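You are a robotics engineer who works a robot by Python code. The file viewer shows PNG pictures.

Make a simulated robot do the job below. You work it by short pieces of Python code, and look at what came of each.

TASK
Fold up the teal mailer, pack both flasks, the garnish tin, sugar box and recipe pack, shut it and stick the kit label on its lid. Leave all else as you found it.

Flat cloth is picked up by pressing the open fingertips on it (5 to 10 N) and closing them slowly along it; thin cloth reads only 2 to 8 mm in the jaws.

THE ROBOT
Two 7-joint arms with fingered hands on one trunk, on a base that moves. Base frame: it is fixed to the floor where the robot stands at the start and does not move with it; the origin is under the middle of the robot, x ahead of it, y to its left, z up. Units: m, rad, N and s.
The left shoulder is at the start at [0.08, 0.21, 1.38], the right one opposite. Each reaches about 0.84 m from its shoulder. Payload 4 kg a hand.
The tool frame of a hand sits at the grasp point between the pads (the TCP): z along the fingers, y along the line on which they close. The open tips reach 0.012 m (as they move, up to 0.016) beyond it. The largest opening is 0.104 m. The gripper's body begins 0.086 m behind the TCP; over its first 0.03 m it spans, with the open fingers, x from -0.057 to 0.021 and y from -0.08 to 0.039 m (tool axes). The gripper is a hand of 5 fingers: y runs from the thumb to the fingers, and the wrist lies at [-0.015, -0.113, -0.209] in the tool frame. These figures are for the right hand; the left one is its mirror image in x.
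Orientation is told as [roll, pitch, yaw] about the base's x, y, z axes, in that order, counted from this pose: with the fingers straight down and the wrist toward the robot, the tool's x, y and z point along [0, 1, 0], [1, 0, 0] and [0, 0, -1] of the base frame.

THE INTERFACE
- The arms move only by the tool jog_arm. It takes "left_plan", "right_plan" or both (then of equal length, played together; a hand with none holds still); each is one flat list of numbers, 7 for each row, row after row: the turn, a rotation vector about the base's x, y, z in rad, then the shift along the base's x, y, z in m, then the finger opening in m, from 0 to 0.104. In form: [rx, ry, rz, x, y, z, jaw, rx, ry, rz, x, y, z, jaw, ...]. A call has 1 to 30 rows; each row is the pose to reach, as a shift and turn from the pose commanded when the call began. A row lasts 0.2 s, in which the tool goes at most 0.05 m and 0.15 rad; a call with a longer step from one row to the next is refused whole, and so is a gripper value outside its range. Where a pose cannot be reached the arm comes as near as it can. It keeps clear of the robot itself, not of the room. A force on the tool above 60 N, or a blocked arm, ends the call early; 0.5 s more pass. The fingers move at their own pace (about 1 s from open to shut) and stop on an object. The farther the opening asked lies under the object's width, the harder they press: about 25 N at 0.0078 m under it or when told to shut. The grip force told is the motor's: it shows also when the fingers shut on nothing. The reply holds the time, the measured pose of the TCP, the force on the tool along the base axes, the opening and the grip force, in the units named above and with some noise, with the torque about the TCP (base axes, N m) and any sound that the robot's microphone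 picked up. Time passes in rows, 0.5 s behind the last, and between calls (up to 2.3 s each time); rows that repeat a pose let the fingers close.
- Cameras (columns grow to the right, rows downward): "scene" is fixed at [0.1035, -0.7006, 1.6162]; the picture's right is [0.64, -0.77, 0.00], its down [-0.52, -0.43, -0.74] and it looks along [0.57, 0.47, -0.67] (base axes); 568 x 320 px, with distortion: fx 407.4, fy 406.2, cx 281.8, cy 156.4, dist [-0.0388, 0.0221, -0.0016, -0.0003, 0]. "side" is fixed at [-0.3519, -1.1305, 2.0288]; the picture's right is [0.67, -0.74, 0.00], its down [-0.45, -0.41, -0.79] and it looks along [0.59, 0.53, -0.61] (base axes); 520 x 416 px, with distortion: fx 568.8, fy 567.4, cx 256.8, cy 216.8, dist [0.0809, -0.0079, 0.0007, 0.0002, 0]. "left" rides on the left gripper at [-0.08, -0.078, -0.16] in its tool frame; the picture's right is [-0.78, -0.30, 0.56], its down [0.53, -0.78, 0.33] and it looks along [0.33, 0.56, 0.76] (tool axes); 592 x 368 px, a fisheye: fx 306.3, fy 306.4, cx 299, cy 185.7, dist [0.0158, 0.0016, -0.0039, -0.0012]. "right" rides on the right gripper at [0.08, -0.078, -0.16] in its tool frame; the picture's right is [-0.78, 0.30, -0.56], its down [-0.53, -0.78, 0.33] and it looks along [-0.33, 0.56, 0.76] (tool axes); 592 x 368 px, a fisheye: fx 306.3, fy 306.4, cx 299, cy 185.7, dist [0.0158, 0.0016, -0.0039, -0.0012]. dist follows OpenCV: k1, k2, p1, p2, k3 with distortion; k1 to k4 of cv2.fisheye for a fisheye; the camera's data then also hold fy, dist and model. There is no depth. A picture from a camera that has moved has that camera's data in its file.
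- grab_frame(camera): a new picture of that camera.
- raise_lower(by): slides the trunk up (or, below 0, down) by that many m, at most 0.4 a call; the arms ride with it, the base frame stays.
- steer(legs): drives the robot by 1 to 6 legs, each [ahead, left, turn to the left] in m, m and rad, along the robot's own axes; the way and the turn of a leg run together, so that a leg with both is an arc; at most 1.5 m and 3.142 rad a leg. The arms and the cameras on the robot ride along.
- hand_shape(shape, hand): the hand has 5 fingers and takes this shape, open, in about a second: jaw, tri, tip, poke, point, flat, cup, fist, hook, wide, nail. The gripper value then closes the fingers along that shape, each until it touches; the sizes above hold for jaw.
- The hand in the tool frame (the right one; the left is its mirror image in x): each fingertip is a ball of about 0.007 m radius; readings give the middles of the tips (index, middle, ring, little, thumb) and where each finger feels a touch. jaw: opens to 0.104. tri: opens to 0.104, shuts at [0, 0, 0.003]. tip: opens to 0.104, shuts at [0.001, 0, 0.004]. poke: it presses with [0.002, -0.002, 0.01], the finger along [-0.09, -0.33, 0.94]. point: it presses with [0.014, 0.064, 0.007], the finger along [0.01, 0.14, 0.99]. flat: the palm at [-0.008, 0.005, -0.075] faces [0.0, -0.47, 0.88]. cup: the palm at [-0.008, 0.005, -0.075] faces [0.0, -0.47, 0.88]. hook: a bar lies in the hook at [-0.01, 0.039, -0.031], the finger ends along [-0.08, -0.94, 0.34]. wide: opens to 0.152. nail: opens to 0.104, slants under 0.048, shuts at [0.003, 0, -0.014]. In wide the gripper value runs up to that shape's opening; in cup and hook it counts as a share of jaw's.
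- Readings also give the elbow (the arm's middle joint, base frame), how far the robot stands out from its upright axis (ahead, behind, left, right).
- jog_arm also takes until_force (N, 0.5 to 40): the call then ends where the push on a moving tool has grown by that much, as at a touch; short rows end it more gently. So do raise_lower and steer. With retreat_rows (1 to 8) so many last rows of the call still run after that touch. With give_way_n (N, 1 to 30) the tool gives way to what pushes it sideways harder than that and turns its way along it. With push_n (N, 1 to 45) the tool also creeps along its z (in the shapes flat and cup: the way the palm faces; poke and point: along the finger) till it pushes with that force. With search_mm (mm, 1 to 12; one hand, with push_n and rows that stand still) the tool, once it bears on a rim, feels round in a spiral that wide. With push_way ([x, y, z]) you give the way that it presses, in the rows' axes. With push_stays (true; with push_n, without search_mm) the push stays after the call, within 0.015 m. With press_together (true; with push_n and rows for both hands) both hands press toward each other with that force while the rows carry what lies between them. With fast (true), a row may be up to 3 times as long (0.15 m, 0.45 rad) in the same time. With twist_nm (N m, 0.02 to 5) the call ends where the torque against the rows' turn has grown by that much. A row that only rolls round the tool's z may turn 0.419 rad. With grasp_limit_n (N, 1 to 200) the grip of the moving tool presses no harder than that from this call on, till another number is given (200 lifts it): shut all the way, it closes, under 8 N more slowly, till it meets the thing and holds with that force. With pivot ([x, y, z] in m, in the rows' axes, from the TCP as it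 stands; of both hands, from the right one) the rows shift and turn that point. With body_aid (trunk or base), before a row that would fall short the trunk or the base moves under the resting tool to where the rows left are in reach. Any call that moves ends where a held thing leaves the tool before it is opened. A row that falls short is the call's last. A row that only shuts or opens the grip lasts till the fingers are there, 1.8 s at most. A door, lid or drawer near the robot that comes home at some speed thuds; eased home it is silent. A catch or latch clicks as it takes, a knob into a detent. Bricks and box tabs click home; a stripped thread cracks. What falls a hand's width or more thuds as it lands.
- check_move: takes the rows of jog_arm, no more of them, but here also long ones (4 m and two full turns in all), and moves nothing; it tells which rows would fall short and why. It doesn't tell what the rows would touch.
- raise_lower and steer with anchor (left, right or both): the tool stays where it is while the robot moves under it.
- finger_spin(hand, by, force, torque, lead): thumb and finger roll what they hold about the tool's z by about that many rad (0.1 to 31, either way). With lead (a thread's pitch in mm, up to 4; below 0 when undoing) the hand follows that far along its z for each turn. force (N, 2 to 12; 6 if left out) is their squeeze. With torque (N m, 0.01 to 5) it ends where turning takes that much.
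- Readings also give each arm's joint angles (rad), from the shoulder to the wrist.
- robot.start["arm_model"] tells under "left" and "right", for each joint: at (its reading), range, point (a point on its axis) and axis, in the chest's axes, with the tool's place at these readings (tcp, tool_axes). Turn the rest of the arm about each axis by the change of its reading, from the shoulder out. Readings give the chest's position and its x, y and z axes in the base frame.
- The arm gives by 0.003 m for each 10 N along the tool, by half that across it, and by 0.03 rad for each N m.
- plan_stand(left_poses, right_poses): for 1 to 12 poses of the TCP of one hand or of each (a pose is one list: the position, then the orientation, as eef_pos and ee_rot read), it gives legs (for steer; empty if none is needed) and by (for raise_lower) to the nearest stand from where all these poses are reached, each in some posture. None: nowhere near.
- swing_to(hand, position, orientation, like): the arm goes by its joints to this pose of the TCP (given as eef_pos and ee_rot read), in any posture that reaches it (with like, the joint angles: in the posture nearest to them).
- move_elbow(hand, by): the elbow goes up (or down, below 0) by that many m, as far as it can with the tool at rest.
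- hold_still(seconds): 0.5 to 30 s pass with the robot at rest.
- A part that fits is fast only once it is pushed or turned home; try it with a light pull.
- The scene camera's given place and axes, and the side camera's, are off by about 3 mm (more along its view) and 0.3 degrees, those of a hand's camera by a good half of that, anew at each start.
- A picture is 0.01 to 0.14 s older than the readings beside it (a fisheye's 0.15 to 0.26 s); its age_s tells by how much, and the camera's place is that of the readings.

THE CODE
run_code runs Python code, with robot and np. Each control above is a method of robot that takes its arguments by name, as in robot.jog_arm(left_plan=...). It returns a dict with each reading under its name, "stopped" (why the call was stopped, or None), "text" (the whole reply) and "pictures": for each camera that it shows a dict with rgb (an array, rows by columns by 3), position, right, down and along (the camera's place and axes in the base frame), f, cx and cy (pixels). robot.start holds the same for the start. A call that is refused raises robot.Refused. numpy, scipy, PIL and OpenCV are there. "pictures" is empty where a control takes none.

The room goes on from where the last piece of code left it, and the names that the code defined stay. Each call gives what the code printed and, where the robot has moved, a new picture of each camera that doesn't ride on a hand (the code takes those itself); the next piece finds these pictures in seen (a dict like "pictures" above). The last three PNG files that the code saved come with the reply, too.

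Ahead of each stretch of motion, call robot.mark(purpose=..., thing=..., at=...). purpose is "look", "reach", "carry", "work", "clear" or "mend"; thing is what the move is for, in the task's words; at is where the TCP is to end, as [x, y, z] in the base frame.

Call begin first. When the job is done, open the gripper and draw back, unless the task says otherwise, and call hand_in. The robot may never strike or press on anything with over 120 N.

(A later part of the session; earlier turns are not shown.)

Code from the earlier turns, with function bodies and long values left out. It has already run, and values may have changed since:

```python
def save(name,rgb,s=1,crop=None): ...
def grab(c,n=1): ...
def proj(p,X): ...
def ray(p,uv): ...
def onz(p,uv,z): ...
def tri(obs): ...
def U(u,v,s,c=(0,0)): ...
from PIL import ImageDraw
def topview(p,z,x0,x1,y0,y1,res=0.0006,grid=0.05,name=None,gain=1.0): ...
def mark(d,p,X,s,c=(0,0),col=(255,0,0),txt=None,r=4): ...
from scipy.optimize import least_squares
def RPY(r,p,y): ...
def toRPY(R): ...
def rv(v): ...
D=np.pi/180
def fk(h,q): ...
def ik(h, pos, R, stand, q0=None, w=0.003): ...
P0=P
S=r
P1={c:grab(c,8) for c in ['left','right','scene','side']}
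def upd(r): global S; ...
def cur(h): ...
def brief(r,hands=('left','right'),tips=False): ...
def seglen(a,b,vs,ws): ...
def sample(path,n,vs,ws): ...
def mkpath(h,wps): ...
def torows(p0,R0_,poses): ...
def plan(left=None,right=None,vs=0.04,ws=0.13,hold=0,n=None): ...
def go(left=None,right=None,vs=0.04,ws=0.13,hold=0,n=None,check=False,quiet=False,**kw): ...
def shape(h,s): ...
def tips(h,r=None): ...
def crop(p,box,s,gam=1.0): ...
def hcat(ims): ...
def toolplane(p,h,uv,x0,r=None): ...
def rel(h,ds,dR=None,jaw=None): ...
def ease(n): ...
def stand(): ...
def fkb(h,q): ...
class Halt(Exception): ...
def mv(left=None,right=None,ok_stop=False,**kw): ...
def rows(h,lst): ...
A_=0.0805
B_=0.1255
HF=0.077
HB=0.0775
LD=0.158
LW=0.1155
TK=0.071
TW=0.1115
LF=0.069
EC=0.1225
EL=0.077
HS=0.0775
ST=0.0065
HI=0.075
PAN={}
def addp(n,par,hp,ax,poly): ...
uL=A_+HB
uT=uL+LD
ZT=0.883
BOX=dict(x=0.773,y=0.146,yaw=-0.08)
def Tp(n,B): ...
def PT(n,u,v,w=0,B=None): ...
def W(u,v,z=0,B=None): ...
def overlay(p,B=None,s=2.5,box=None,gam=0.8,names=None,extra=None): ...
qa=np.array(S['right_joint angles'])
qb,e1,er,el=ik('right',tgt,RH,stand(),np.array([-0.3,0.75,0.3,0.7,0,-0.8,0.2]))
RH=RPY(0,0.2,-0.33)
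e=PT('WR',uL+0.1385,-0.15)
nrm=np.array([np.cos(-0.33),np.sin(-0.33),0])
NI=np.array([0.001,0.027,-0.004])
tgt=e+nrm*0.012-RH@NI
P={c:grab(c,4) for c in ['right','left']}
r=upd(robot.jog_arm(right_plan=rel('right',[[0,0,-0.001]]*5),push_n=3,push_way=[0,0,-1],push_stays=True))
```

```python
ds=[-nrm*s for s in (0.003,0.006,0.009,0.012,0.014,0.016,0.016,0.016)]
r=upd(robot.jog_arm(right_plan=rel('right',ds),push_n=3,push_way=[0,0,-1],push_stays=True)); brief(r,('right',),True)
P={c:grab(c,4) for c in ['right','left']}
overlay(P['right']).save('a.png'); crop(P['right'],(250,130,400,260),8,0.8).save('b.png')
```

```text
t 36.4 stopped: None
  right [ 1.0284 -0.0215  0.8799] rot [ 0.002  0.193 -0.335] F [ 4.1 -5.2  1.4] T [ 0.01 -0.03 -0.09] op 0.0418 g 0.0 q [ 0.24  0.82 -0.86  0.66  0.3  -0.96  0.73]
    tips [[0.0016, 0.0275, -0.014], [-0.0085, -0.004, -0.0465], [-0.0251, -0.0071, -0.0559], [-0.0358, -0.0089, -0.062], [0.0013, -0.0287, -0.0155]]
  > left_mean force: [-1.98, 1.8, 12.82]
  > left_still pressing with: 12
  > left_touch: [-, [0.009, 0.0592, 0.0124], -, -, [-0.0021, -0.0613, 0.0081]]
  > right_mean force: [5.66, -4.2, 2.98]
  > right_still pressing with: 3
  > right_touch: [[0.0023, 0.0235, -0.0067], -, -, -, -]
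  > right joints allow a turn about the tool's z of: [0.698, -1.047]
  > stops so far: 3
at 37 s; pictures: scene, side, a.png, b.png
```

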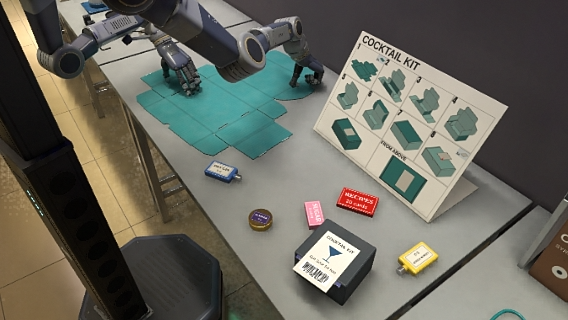

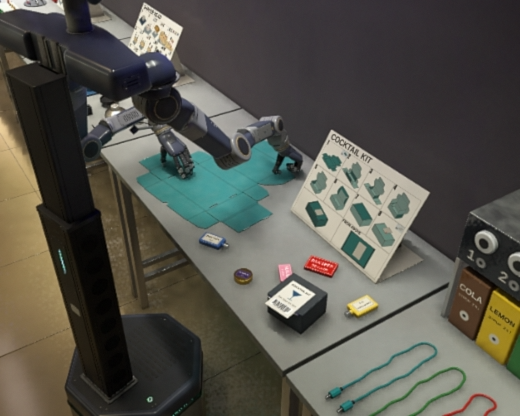

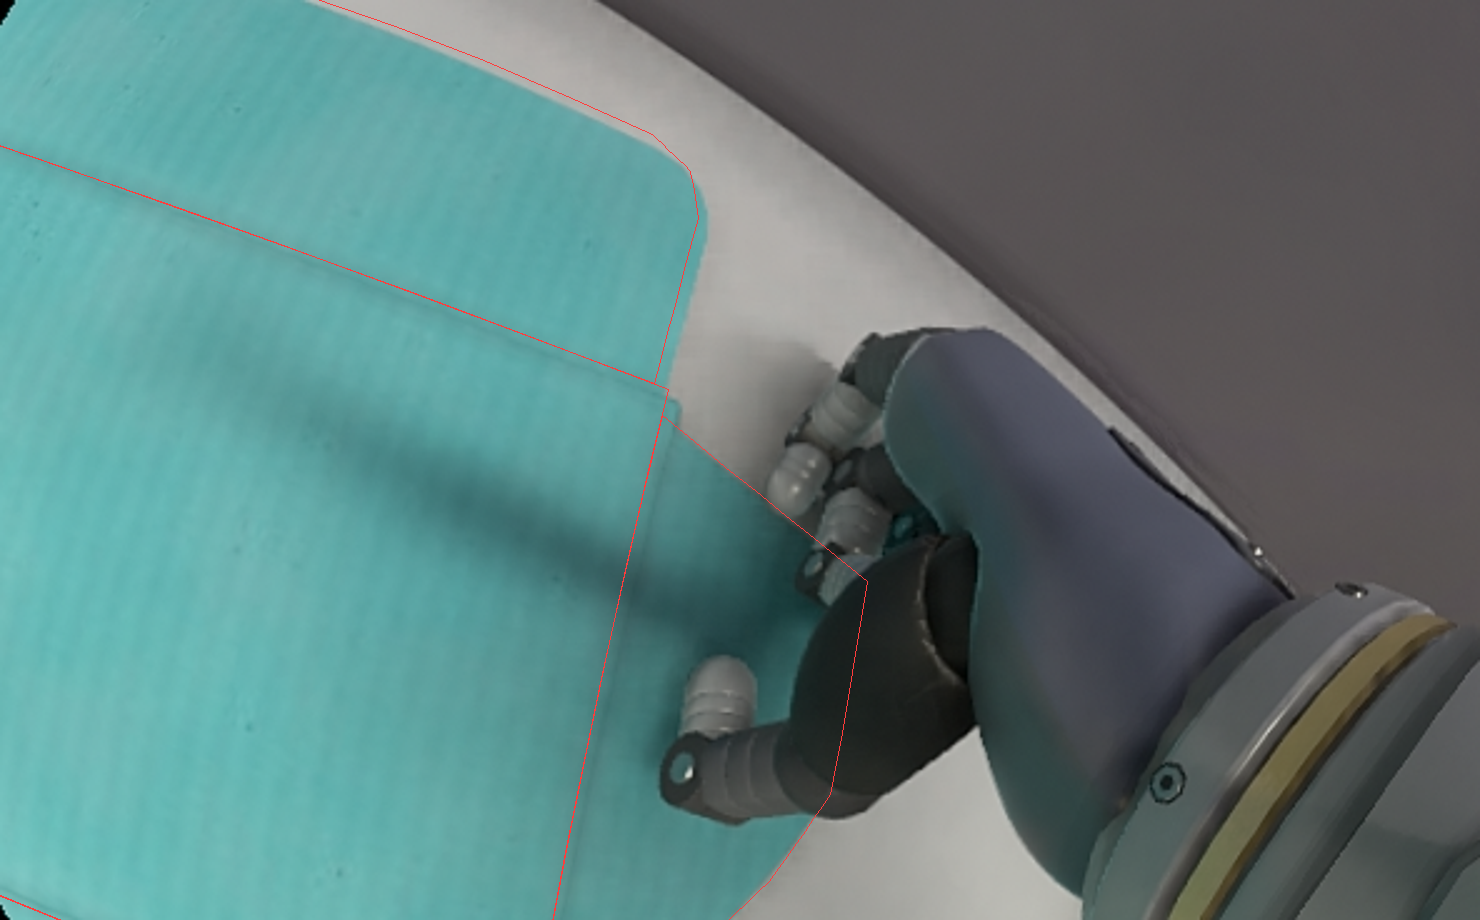

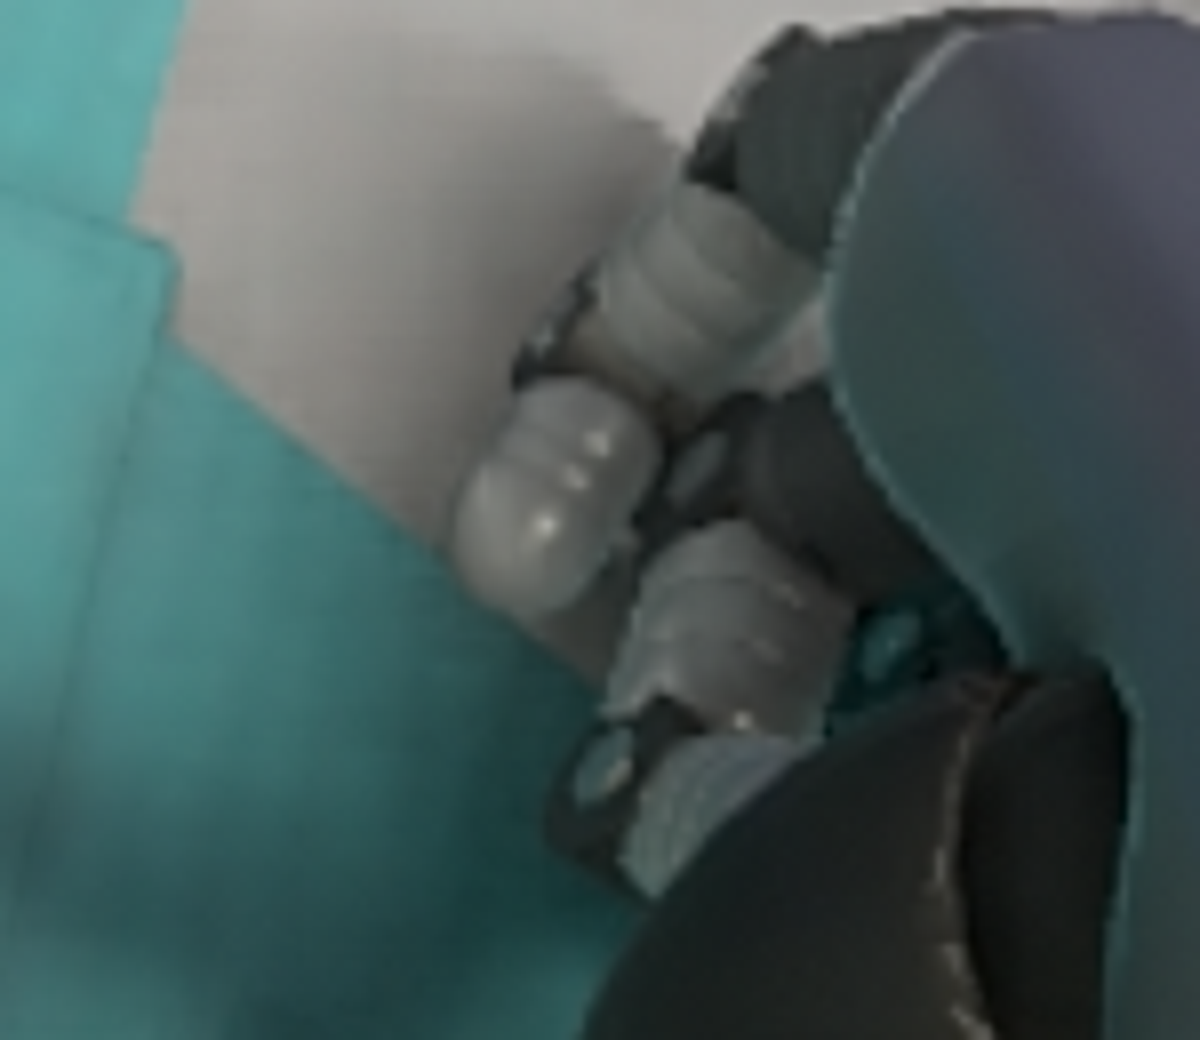

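```python
robot.mark(purpose="work",thing="mailer back wall",at=[1.025,-0.021,0.905])
ex=rv([0,0,BOX['yaw']])@np.array([1,0,0.]); ey=rv([0,0,BOX['yaw']])@np.array([0,1,0.]); ez=np.array([0,0,1.])
ds=[ez*z-ex*(z*z/2/0.215+0.04*z) for z in (0.002,0.005,0.009,0.014,0.02,0.025,0.025,0.025)]
r=upd(robot.jog_arm(right_plan=rel('right',ds))); brief(r,('right',),True)
P={c:grab(c,4) for c in ['right','left','scene']}
overlay(P['right']).save('a.png'); overlay(P['scene'],s=6,box=(130,20,330,170)).save('b.png')
```

```text
t 38.6 stopped: None
  right [ 1.0238 -0.0193  0.9021] rot [ 0.002  0.195 -0.33 ] F [ 1.   0.7 -0.2] T [0.01 0.01 0.01] op 0.0404 g 0.1 q [ 0.27  0.81 -0.86  0.77  0.29 -1.05  0.73]
    tips [[0.0016, 0.0262, -0.0144], [-0.0085, -0.004, -0.0465], [-0.0251, -0.0071, -0.0559], [-0.0358, -0.0089, -0.062], [0.0013, -0.0287, -0.0155]]
  > left_mean force: [-1.84, 1.63, 12.54]
  > left_still pressing with: 12
  > left_touch: [-, [0.0093, 0.0627, 0.0111], -, -, [-0.0045, -0.0614, 0.0078]]
  > right_mean force: [-0.07, -0.37, -0.19]
  > right joints allow a turn about the tool's z of: [0.698, -1.047]
  > stops so far: 3
at 39 s; pictures: scene, side, a.png, b.png
```

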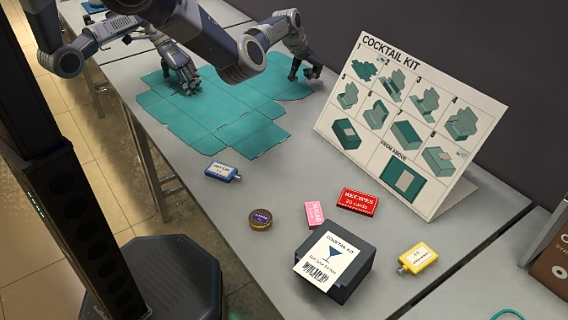

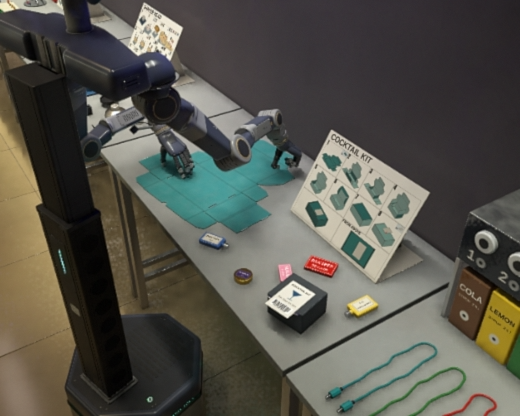

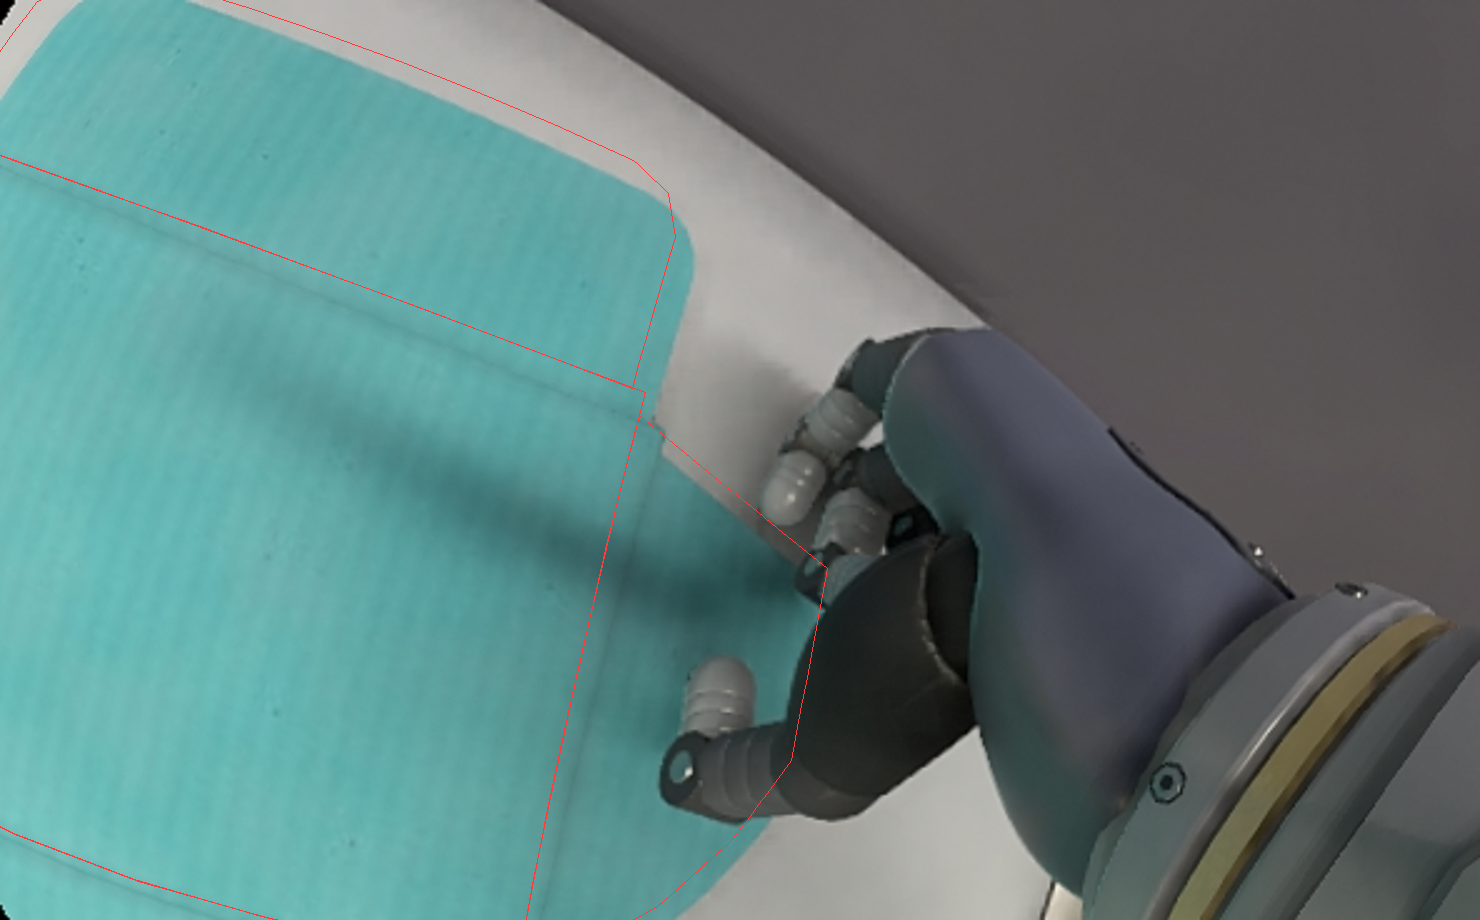

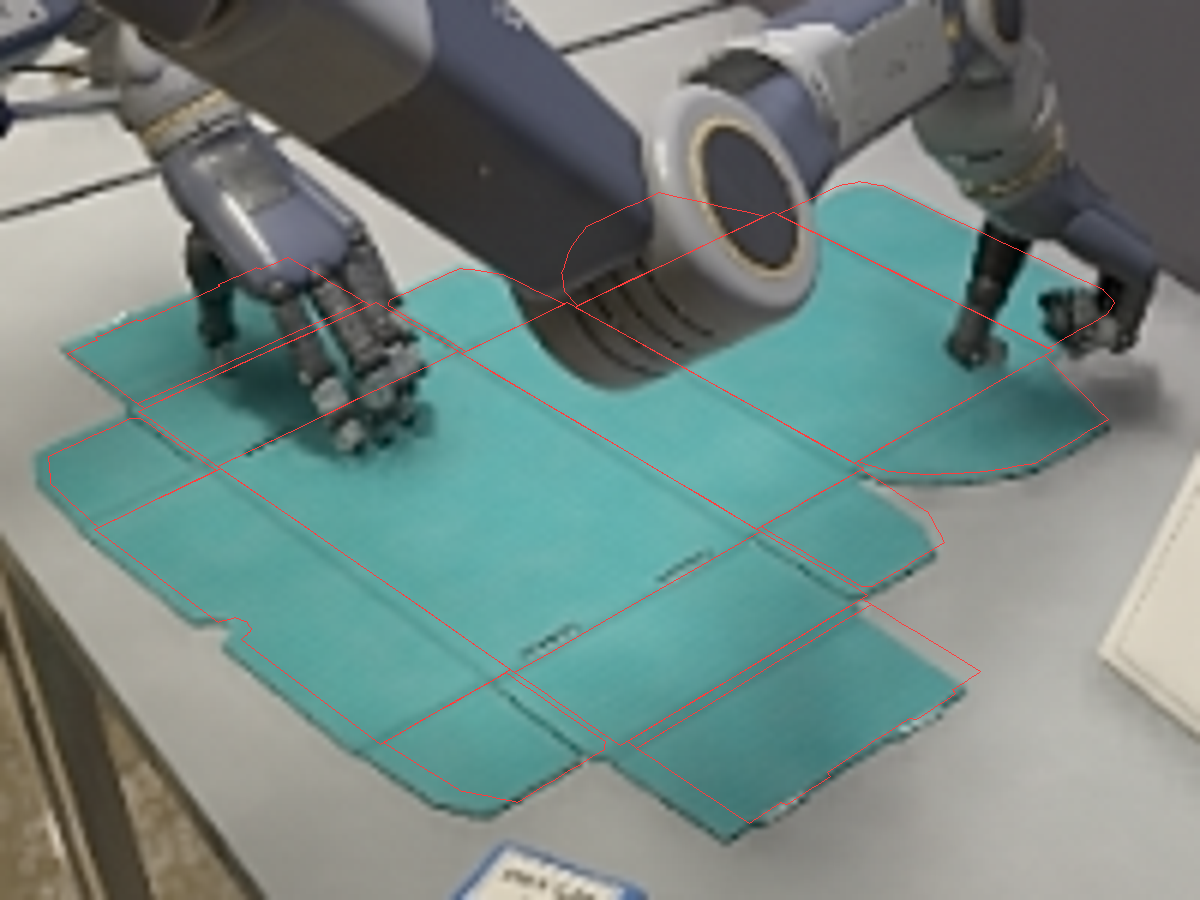

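```python
from scipy.ndimage import map_coordinates, gaussian_filter
from matplotlib.path import Path as MPath
def teal(p):
    a=np.asarray(p['rgb'],np.float32)+8
    return (a[...,1]-a[...,0])/(a[...,1]+a[...,0])
def edge_samples(step=0.008):
    out=[]
    for n,(par,hp,ax,poly) in PAN.items():
        if n=='base': continue
        c=poly.mean(0)
        for i in range(len(poly)):
            a,b=poly[i],poly[(i+1)%len(poly)]; Ln=np.linalg.norm(b-a)
            if Ln<0.012: continue
            t=(b-a)/Ln; nn=np.array([t[1],-t[0],0]); 
            if nn@((a+b)/2-c)<0: nn=-nn
            for s in np.arange(step/2,Ln,step): out.append((n,a+t*s,t,nn))
    return out
ES=edge_samples()
def camfix(p,c):
    q=dict(p); Rr=rv(c[3:6]); q['position']=p['position']+np.array(c[:3])
    for k in('right','down','along'): q[k]=Rr@p[k]
    return q
def findedges(p,B,rad):
    T=gaussian_filter(teal(p),0.6); I=np.asarray(p['rgb']).mean(2); H,Wd=T.shape
    TT={n:Tp(n,B) for n in PAN}
    X=np.array([TT[n][0]@a+TT[n][1] for n,a,t,nn in ES]); Tg=np.array([TT[n][0]@t for n,a,t,nn in ES]); Nn=np.array([TT[n][0]@nn for n,a,t,nn in ES])
    uv=proj(p,X); tv=proj(p,X+Tg*1e-3)-uv; nv=proj(p,X+Nn*1e-3)-uv
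    tv/=np.linalg.norm(tv,axis=1,keepdims=True); n2=np.c_[tv[:,1],-tv[:,0]]; n2*=np.sign((n2*nv).sum(1))[:,None]
    out=[]; ss=np.arange(-rad-2,rad+2.01,0.25)
    for i in range(len(X)):
        if (X[i]-p['position'])@p['along']<0.02 or not(rad+3<uv[i,0]<Wd-rad-3 and rad+3<uv[i,1]<H-rad-3): continue
        pp=uv[i]+ss[:,None]*n2[i]; f=map_coordinates(T,[pp[:,1],pp[:,0]],order=1); g=map_coordinates(I,[pp[:,1],pp[:,0]],order=1)
        hi,lo=f[:4].mean(),f[-4:].mean()
        if hi-lo<0.12 or hi<0.1 or g[-4:].mean()<0.75*g[:4].mean(): continue
        k=np.where((f[:-1]>(hi+lo)/2)&(f[1:]<=(hi+lo)/2))[0]
        if len(k)!=1: continue
        k=k[0]; s=ss[k]+0.25*(f[k]-(hi+lo)/2)/(f[k]-f[k+1])
        out.append((i,uv[i]+s*n2[i],n2[i]))
    return out
def fit(ps,keys,B=None,rads=(8,5,3,2),cam=False,verbose=True):
    B=dict(B or BOX); c=np.zeros(6)
    for rad in rads:
        E=[findedges(camfix(p,c) if cam else p,B,rad) for p in ps]
        def f(x):
            Bb=dict(B); Bb.update({k:x[j] for j,k in enumerate(keys)}); TT={n:Tp(n,Bb) for n in PAN}; res=[]
            for p,e in zip(ps,E):
                if not e: continue
                if cam: p=camfix(p,x[len(keys):])
                X=np.array([TT[ES[i][0]][0]@ES[i][1]+TT[ES[i][0]][1] for i,_,_ in e])
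                res.append(((proj(p,X)-np.array([u for _,u,_ in e]))*np.array([n for _,_,n in e])).sum(1))
            res.append((x[:len(keys)]-x0[:len(keys)])/sc_*0.3)
            if cam: res.append(x[len(keys):]/np.array([.003]*3+[.005]*3)*2)
            return np.concatenate(res)
        sc_=np.array([0.01 if k in'xyz' else 0.03 if k=='yaw' else 8 for k in keys])
        x0=np.r_[[B.get(k,ZT if k=='z' else 0) for k in keys],c if cam else []]
        s=least_squares(f,x0,loss='soft_l1',f_scale=0.6,x_scale=np.r_[sc_,[.003]*6 if cam else []])
        B.update({k:float(s.x[j]) for j,k in enumerate(keys)})
        if cam: c=s.x[len(keys):]
    if verbose: print({k:round(B[k],4) for k in keys},[len(e) for e in E],'med',round(float(np.median(np.abs(s.fun))),2), c if cam else '')
    return (B,c) if cam else B
B0=dict(x=0.786,y=0.071,yaw=-0.02)
for nm,p in [('r1',P1['right']),('l0',P0['left']),('l1',P1['left']),('r0',P0['right']),('sc',P0['scene']),('sd',P0['side'])]:
    print(nm,end=' '); fit([p],['x','y','yaw'],B0)
Bi=fit([P1['right'],P0['left'],P1['left'],P0['right']],['x','y','yaw','z'],B0)
for c in ['right','left','scene']: print(c,end=' '); fit([P[c]],['x','y','yaw'],dict(BOX,yaw=-0.1,x=0.77))
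```

```text
Traceback (most recent call last):
  File "code26", line 3, in <module>
    from matplotlib.path import Path as MPath
ModuleNotFoundError: No module named 'matplotlib'
at 39 s; pictures: none, as the robot has not moved
```

```python
def teal(p):
    a=np.asarray(p['rgb'],np.float32)+8
    return (a[...,1]-a[...,0])/(a[...,1]+a[...,0])
def edge_samples(step=0.008):
    out=[]
    for n,(par,hp,ax,poly) in PAN.items():
        if n=='base': continue
        c=poly.mean(0)
        for i in range(len(poly)):
            a,b=poly[i],poly[(i+1)%len(poly)]; Ln=np.linalg.norm(b-a)
            if Ln<0.012: continue
            t=(b-a)/Ln; nn=np.array([t[1],-t[0],0]); 
            if nn@((a+b)/2-c)<0: nn=-nn
            for s in np.arange(step/2,Ln,step): out.append((n,a+t*s,t,nn))
    return out
ES=edge_samples()
def camfix(p,c):
    q=dict(p); Rr=rv(c[3:6]); q['position']=p['position']+np.array(c[:3])
    for k in('right','down','along'): q[k]=Rr@p[k]
    return q
def findedges(p,B,rad):
    T=gaussian_filter(teal(p),0.6); I=np.asarray(p['rgb']).mean(2); H,Wd=T.shape
    TT={n:Tp(n,B) for n in PAN}
    X=np.array([TT[n][0]@a+TT[n][1] for n,a,t,nn in ES]); Tg=np.array([TT[n][0]@t for n,a,t,nn in ES]); Nn=np.array([TT[n][0]@nn for n,a,t,nn in ES])
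    uv=proj(p,X); tv=proj(p,X+Tg*1e-3)-uv; nv=proj(p,X+Nn*1e-3)-uv
    tv/=np.linalg.norm(tv,axis=1,keepdims=True); n2=np.c_[tv[:,1],-tv[:,0]]; n2*=np.sign((n2*nv).sum(1))[:,None]
    out=[]; ss=np.arange(-rad-2,rad+2.01,0.25)
    for i in range(len(X)):
        if (X[i]-p['position'])@p['along']<0.02 or not(rad+3<uv[i,0]<Wd-rad-3 and rad+3<uv[i,1]<H-rad-3): continue
        pp=uv[i]+ss[:,None]*n2[i]; f=map_coordinates(T,[pp[:,1],pp[:,0]],order=1); g=map_coordinates(I,[pp[:,1],pp[:,0]],order=1)
        hi,lo=f[:4].mean(),f[-4:].mean()
        if hi-lo<0.12 or hi<0.1 or g[-4:].mean()<0.75*g[:4].mean(): continue
        k=np.where((f[:-1]>(hi+lo)/2)&(f[1:]<=(hi+lo)/2))[0]
        if len(k)!=1: continue
        k=k[0]; s=ss[k]+0.25*(f[k]-(hi+lo)/2)/(f[k]-f[k+1])
        out.append((i,uv[i]+s*n2[i],n2[i]))
    return out
def fit(ps,keys,B=None,rads=(8,5,3,2),cam=False,verbose=True):
    B=dict(B or BOX); c=np.zeros(6)
    for rad in rads:
        E=[findedges(camfix(p,c) if cam else p,B,rad) for p in ps]
        def f(x):
            Bb=dict(B); Bb.update({k:x[j] for j,k in enumerate(keys)}); TT={n:Tp(n,Bb) for n in PAN}; res=[]
            for p,e in zip(ps,E):
                if not e: continue
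                if cam: p=camfix(p,x[len(keys):])
                X=np.array([TT[ES[i][0]][0]@ES[i][1]+TT[ES[i][0]][1] for i,_,_ in e])
                res.append(((proj(p,X)-np.array([u for _,u,_ in e]))*np.array([n for _,_,n in e])).sum(1))
            res.append((x[:len(keys)]-x0[:len(keys)])/sc_*0.3)
            if cam: res.append(x[len(keys):]/np.array([.003]*3+[.005]*3)*2)
            return np.concatenate(res)
        sc_=np.array([0.01 if k in('x','y','z') else 0.03 if k=='yaw' else 8 for k in keys])
        x0=np.r_[[B.get(k,ZT if k=='z' else 0) for k in keys],c if cam else []]
        s=least_squares(f,x0,loss='soft_l1',f_scale=0.6,x_scale=np.r_[sc_,[.003]*6 if cam else []])
        B.update({k:float(s.x[j]) for j,k in enumerate(keys)})
        if cam: c=s.x[len(keys):]
    if verbose: print({k:round(B[k],4) for k in keys},[len(e) for e in E],'med',round(float(np.median(np.abs(s.fun))),2), c if cam else '')
    return (B,c) if cam else B
B0=dict(x=0.786,y=0.071,yaw=-0.02)
for nm,p in [('r1',P1['right']),('l0',P0['left']),('l1',P1['left']),('r0',P0['right']),('sc',P0['scene']),('sd',P0['side'])]:
    print(nm,end=' '); fit([p],['x','y','yaw'],B0)
Bi=fit([P1['right'],P0['left'],P1['left'],P0['right']],['x','y','yaw','z'],B0)
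for c in ['right','left','scene']: print(c,end=' '); fit([P[c]],['x','y','yaw'],dict(BOX,yaw=-0.1,x=0.77))
```

```text
r1 {'x': 0.7876, 'y': 0.0687, 'yaw': -0.0171} [157] med 0.3 
l0 {'x': 0.7848, 'y': 0.0718, 'yaw': -0.015} [185] med 0.33 
l1 {'x': 0.7876, 'y': 0.0715, 'yaw': -0.0148} [116] med 0.28 
r0 {'x': 0.7836, 'y': 0.0681, 'yaw': -0.018} [54] med 0.25 
sc {'x': 0.7871, 'y': 0.0687, 'yaw': -0.0124} [241] med 0.57 
sd {'x': 0.7764, 'y': 0.0607, 'yaw': -0.0173} [224] med 0.24 
{'x': 0.7865, 'y': 0.0701, 'yaw': -0.014, 'z': 0.8828} [155, 186, 110, 50] med 0.65 
right {'x': 0.7666, 'y': 0.144, 'yaw': -0.0951} [38] med 0.47 
left {'x': 0.764, 'y': 0.1588, 'yaw': -0.1077} [124] med 0.67 
scene {'x': 0.765, 'y': 0.147, 'yaw': -0.1004} [196] med 0.56
at 39 s; pictures: none, as the robot has not moved
```

```python
CF={}
for c in ['scene','side']:
    _,CF[c]=fit([P0[c]],[],Bi,cam=True)
def snap(n=4,cams=('left','right','scene','side')):
    global P
    P={c:grab(c,n) for c in cams}
    for c in CF:
        if c in P: P[c]=camfix(P[c],CF[c])
    return P
snap(6)
for c in P: print(c,end=' '); fit([P[c]],['x','y','yaw'],dict(BOX,yaw=-0.1,x=0.766,y=0.148))
BOX=fit(list(P.values()),['x','y','yaw'],dict(BOX,yaw=-0.1,x=0.766,y=0.148))
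overlay(P['left'],s=2).save('a.png'); overlay(P['right'],s=2).save('b.png')
```

```text
{} [241] med 0.19 [ 0.0088  0.0058 -0.0005 -0.0009  0.0058  0.0011]
{} [227] med 0.23 [ 0.0082  0.0026  0.0003  0.0012 -0.001   0.0021]
left {'x': 0.763, 'y': 0.1504, 'yaw': -0.1026} [138] med 0.2 
right {'x': 0.7665, 'y': 0.145, 'yaw': -0.0975} [43] med 0.51 
scene {'x': 0.7649, 'y': 0.1482, 'yaw': -0.1022} [195] med 0.23 
side {'x': 0.7643, 'y': 0.1486, 'yaw': -0.1023} [186] med 0.26 
{'x': 0.7637, 'y': 0.1476, 'yaw': -0.0982} [135, 32, 194, 189] med 0.43
at 41 s; pictures: a.png, b.png
```

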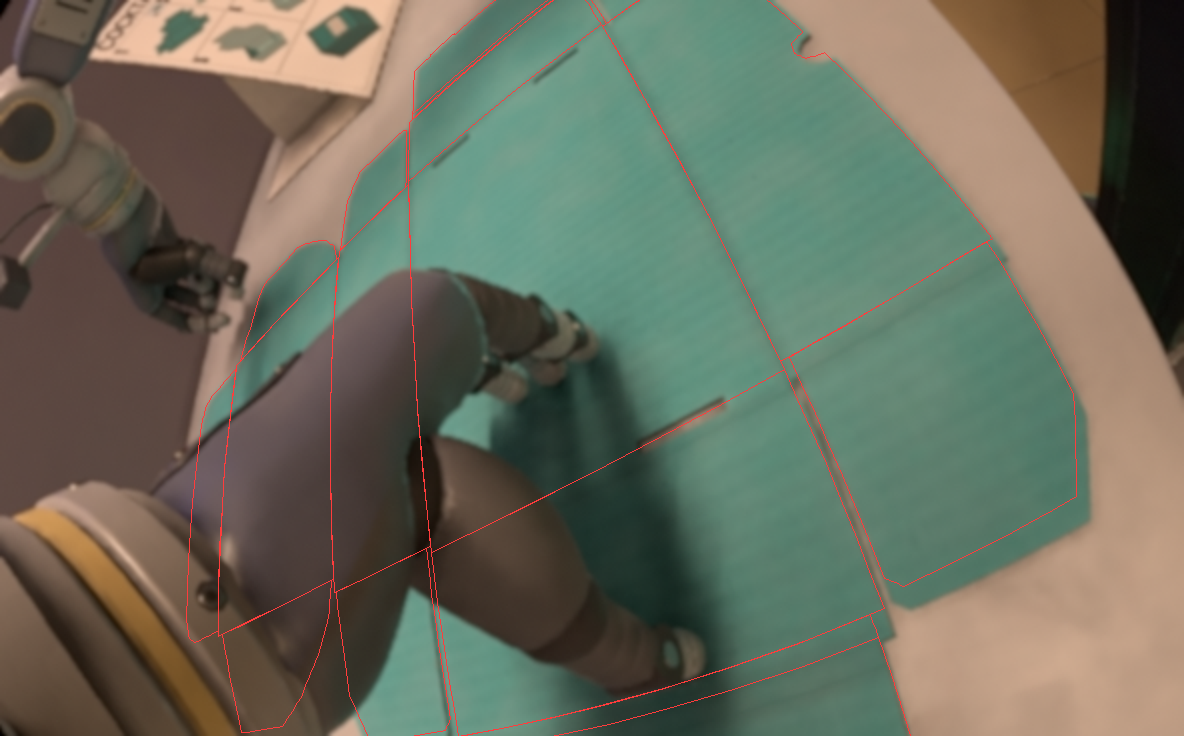

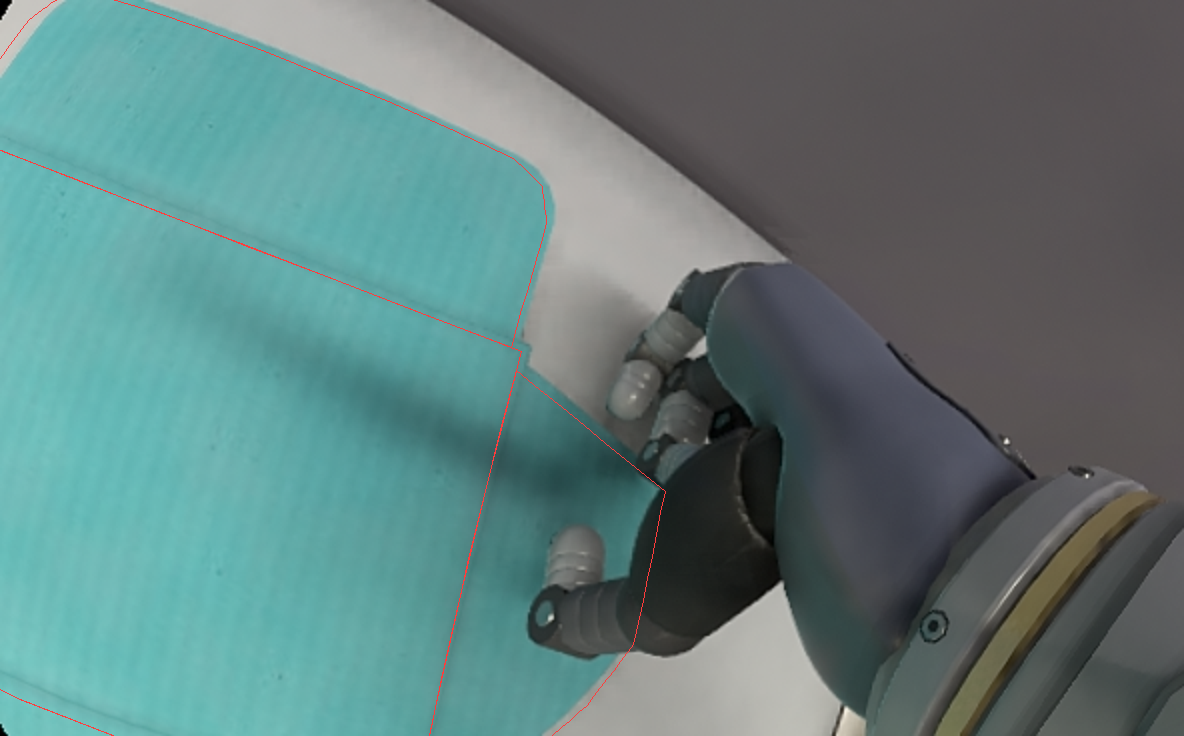

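```python
BOX.update(x=0.765,y=0.1475,yaw=-0.10)
def axes():
    R=rv([0,0,BOX['yaw']]); return R[:,0],R[:,1],R[:,2]
ex,ey,ez=axes()
RLh=RPY(0,-0.022,-np.pi/2+BOX['yaw'])
p,_=cur('left'); tl=W(-0.005,0.03,0.015)
RH=RPY(0,0.35,-0.40); nrm=np.array([np.cos(-0.44),np.sin(-0.44),0])
CI=np.array([0.001,0.0275,-0.014])
e=PT('WR',uL+0.1385,-0.15)
tgt=e+nrm*0.015-RH@CI; tgt[2]=0.8795+0.007-(RH@CI)[2]; print(tgt)
robot.mark(purpose="mend",thing="firmer hold on the mailer base, fingertip at the lid flap",at=list(tgt))
r=mv(left=[(p+[0,0,0.014],RLh),(tl+[0,0.02,0.01],RLh),(tl,RLh)],right=[(tgt+[0,0,0.012],RH),(tgt+[0,0,0.003],RH)],vs=0.03)
r=upd(robot.jog_arm(left_plan=rel('left',[[0,0,-0.004]]*5),push_n=24,push_stays=True,push_way=[0,0,-1])); brief(r,('left',),True)
r=upd(robot.jog_arm(right_plan=rel('right',[[0,0,-0.002]]*7),push_n=2,push_way=[0,0,-1])); brief(r,('right',),True)
snap(3,('right',)); overlay(P['right'],s=5,box=(200,100,400,280)).save('a.png')
```

```text
[ 1.03   -0.0267  0.8828]
t 43.5 stopped: None
  left [0.7627 0.177  0.8937] rot [-0.007 -0.016 -1.666] F [ 0.9  0.4 -0.4] T [ 0.    0.01 -0.01] op 0.104 g 0.0 q [-0.07  0.17 -0.26  1.41  0.69 -1.44 -1.39]
  right [ 1.0316 -0.0276  0.8873] rot [ 0.006  0.349 -0.401] F [-0.4 -0.4 -0.6] T [ 0.01 -0.01 -0.01] op 0.0404 g 0.0 q [ 0.15  0.95 -0.76  0.43  0.45 -1.03  0.63]
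  > left joints allow a turn about the tool's z of: [2.269, -4.189]
  > right joints allow a turn about the tool's z of: [0.349, -0.698]
  > stops so far: 3
t 45.0 stopped: None
  left [0.7642 0.1751 0.8924] rot [ 0.007 -0.034 -1.668] F [-3.   2.9 26. ] T [-0.56 -0.06 -0.03] op 0.1026 g 0.0 q [-0.06  0.17 -0.25  1.39  0.71 -1.42 -1.42]
    tips [[-0.0055, 0.0581, 0.0031], [0.0101, 0.059, 0.004], [0.0281, 0.0596, 0.0003], [0.0432, 0.0575, -0.0189], [-0.0004, -0.0601, 0.0006]]
  > left_mean force: [-2.13, 2.3, 23.1]
  > left_still pressing with: 24
  > left_touch: [-, [0.0083, 0.0606, 0.0112], -, -, [-0.0003, -0.0589, 0.0072]]
  > right_mean force: [0.21, -0.13, 0.09]
  > left joints allow a turn about the tool's z of: [2.269, -4.014]
  > stops so far: 3
t 46.6 stopped: None
  right [ 1.0297 -0.0256  0.8834] rot [ 0.004  0.346 -0.398] F [-0.3  0.4  2.9] T [-0.02 -0.06  0.  ] op 0.0404 g 0.0 q [ 0.14  0.95 -0.76  0.39  0.45 -1.    0.62]
    tips [[0.0017, 0.0273, -0.0135], [-0.0085, -0.004, -0.0465], [-0.0251, -0.0071, -0.0559], [-0.0358, -0.0089, -0.062], [0.0013, -0.0287, -0.0155]]
  > left_mean force: [-3.41, 4.38, 25.48]
  > left_still pressing with: 24
  > left_touch: [-, [0.0086, 0.0619, 0.012], -, -, [0.0004, -0.0605, 0.007]]
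  > right_mean force: [0.25, -0.09, 1.28]
  > right_touch: [[0.0038, 0.0321, -0.0079], -, -, -, -]
  > right joints allow a turn about the tool's z of: [0.349, -0.698]
  > stops so far: 3
at 47 s; pictures: scene, side, a.png
```

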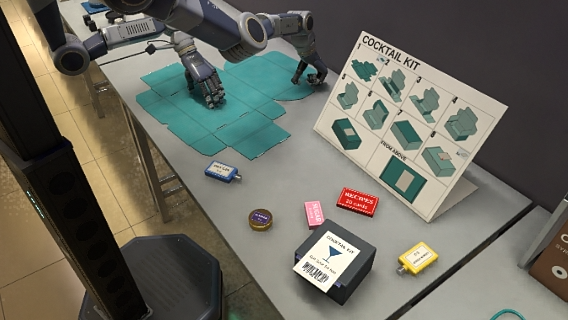

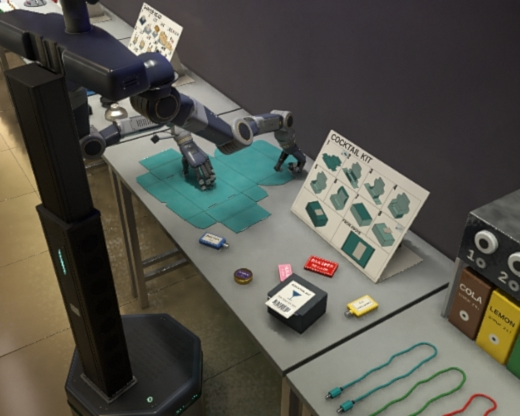

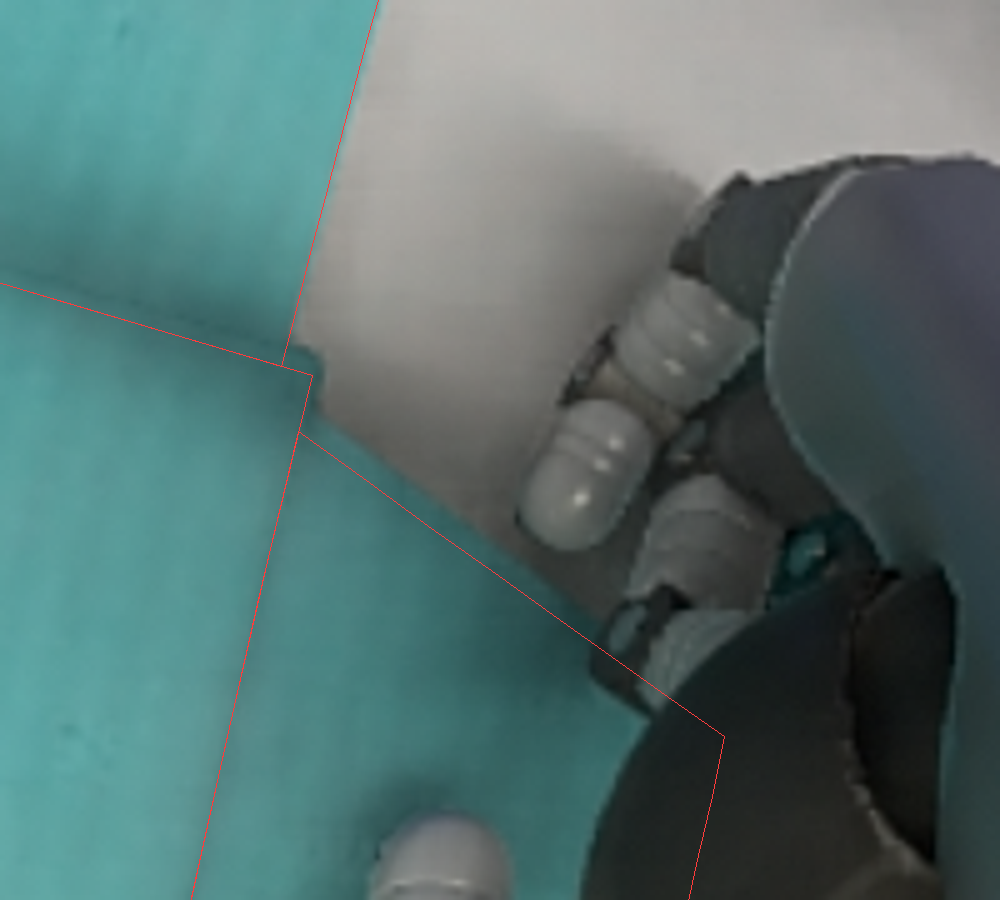

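```python
robot.mark(purpose="work",thing="mailer back wall",at=[1.02,-0.021,0.905])
r=upd(robot.jog_arm(right_plan=rel('right',[-nrm*0.003,-nrm*0.005,-nrm*0.005,-nrm*0.005]),push_n=5,push_way=list(map(float,-nrm)),push_stays=True)); brief(r,('right',),True)
snap(2,('right',)); a=overlay(P['right'],s=4,box=(200,100,400,280))
if np.linalg.norm(r['right_contact_force'][:2])>3:
    r=upd(robot.jog_arm(right_plan=rel('right',[ez*z for z in (0.001,0.002,0.004,0.006,0.009,0.012,0.015,0.018,0.018)]),push_n=5,push_way=list(map(float,-nrm)),push_stays=True)); brief(r,('right',),True)
snap(3); hcat([a,overlay(P['right'],s=4,box=(200,100,400,280))]).save('a.png'); overlay(P['scene'],s=6,box=(130,20,330,170)).save('b.png')
```

```text
t 47.8 stopped: None
  right [ 1.0233 -0.0219  0.8842] rot [ 0.004  0.34  -0.399] F [ 4.  -2.4  4.6] T [-0.06 -0.15 -0.01] op 0.0425 g 0.1 q [ 0.16  0.92 -0.77  0.47  0.43 -1.03  0.66]
    tips [[0.0002, 0.0289, -0.0138], [-0.0085, -0.004, -0.0465], [-0.0251, -0.0071, -0.0559], [-0.0358, -0.0089, -0.062], [0.0013, -0.0287, -0.0155]]
  > left_mean force: [-3.74, 5.32, 24.78]
  > left_still pressing with: 24
  > left_touch: [-, [0.0093, 0.0619, 0.0109], -, -, [-0.0008, -0.0605, 0.0069]]
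  > right_mean force: [2.88, -1.94, 4.14]
  > right_still pressing with: 5
  > right_touch: [[0.0007, 0.0299, -0.0067], -, -, -, -]
  > right joints allow a turn about the tool's z of: [0.349, -0.873]
  > stops so far: 3
t 50.0 stopped: None
  right [ 1.0241 -0.0242  0.9007] rot [ 0.003  0.345 -0.4  ] F [ 5.8 -1.5  0. ] T [ 0.02 -0.02 -0.01] op 0.0408 g 0.0 q [ 0.19  0.92 -0.77  0.54  0.42 -1.1   0.66]
    tips [[0.0026, 0.0258, -0.015], [-0.0085, -0.004, -0.0465], [-0.0251, -0.0071, -0.0559], [-0.0358, -0.0089, -0.062], [0.0013, -0.0287, -0.0155]]
  > left_still pressing with: 24
  > left_touch: [-, [0.0081, 0.0627, 0.0105], -, -, [-0.0002, -0.0598, 0.0067]]
  > right_still pressing with: 5
  > right_touch: [[0.0021, 0.0233, -0.0081], -, -, -, -]
  > right joints allow a turn about the tool's z of: [0.524, -0.873]
  > stops so far: 3
at 50 s; pictures: scene, side, a.png, b.png
```

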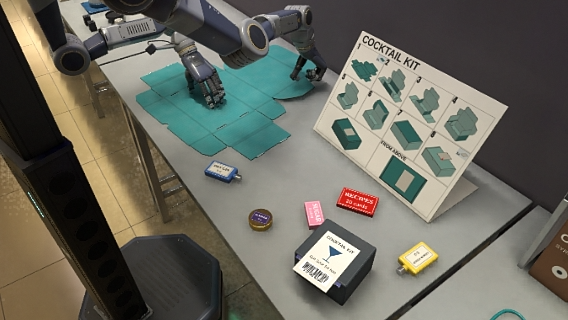

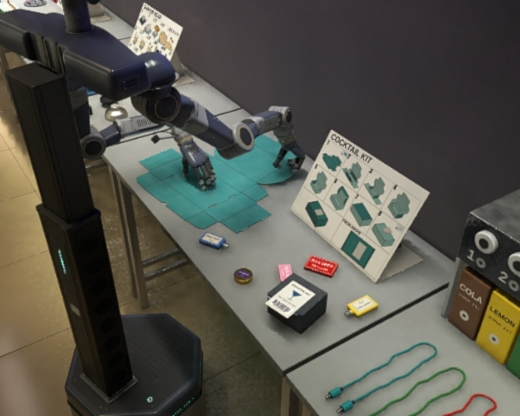

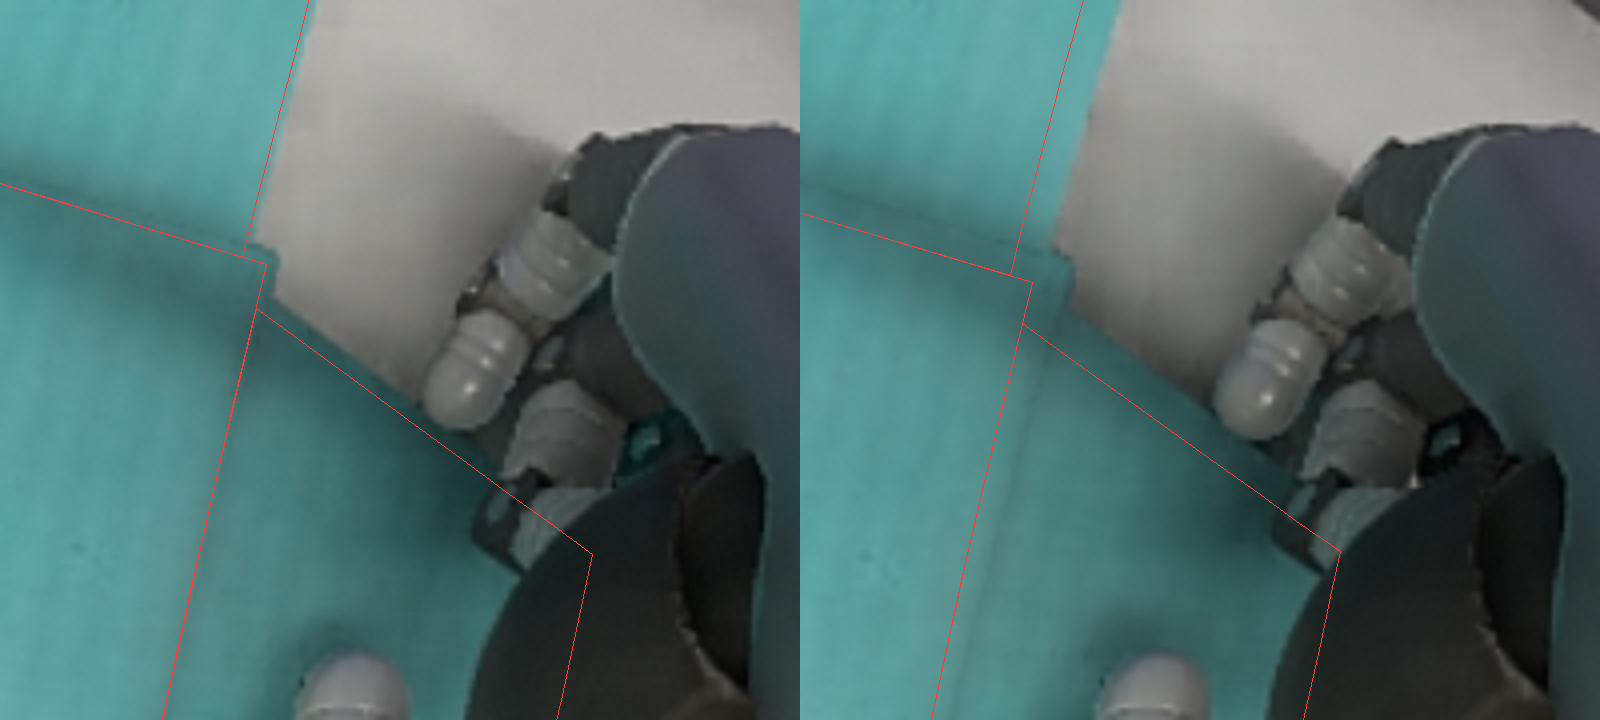

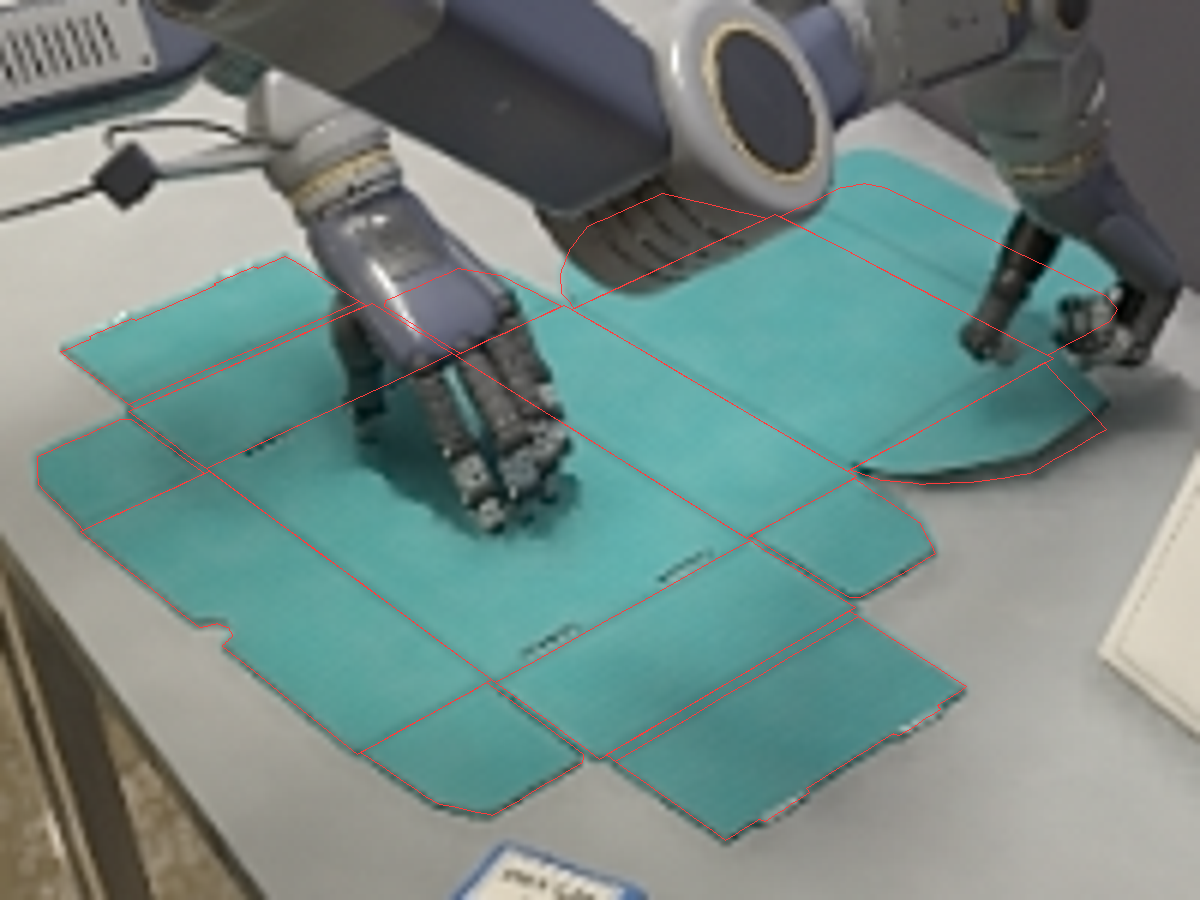

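```python
Bf=fit(list(P.values()),['B','Lid','WR','T'],dict(BOX,B=1,Lid=7))
r=upd(robot.hold_still(seconds=1.0)); brief(r,('right',))
overlay(P['scene'],Bf,s=6,box=(130,20,330,170)).save('b.png'); overlay(P['left'],Bf,s=4,box=(0,0,320,368)).save('a.png')
```

```text
{'B': 0.8475, 'Lid': 5.3445, 'WR': -0.9235, 'T': 1.5744} [83, 27, 190, 188] med 0.37 
t 51.0 stopped: None
  right [ 1.0244 -0.024   0.9005] rot [ 0.003  0.345 -0.4  ] F [ 5.2 -2.3  0.9] T [-0.01 -0.02 -0.01] op 0.0393 g 0.1 q [ 0.19  0.92 -0.77  0.54  0.42 -1.09  0.66]
  > left_mean force: [-3.56, 5.35, 24.77]
  > left_still pressing with: 24
  > left_touch: [-, [0.0093, 0.0635, 0.0114], -, -, [-0.0018, -0.0635, 0.0072]]
  > right_mean force: [5.14, -1.99, -0.34]
  > right_still pressing with: 5
  > right_touch: [[0.0009, 0.023, -0.006], -, -, -, -]
  > stops so far: 3
at 51 s; pictures: scene, side, b.png, a.png
```

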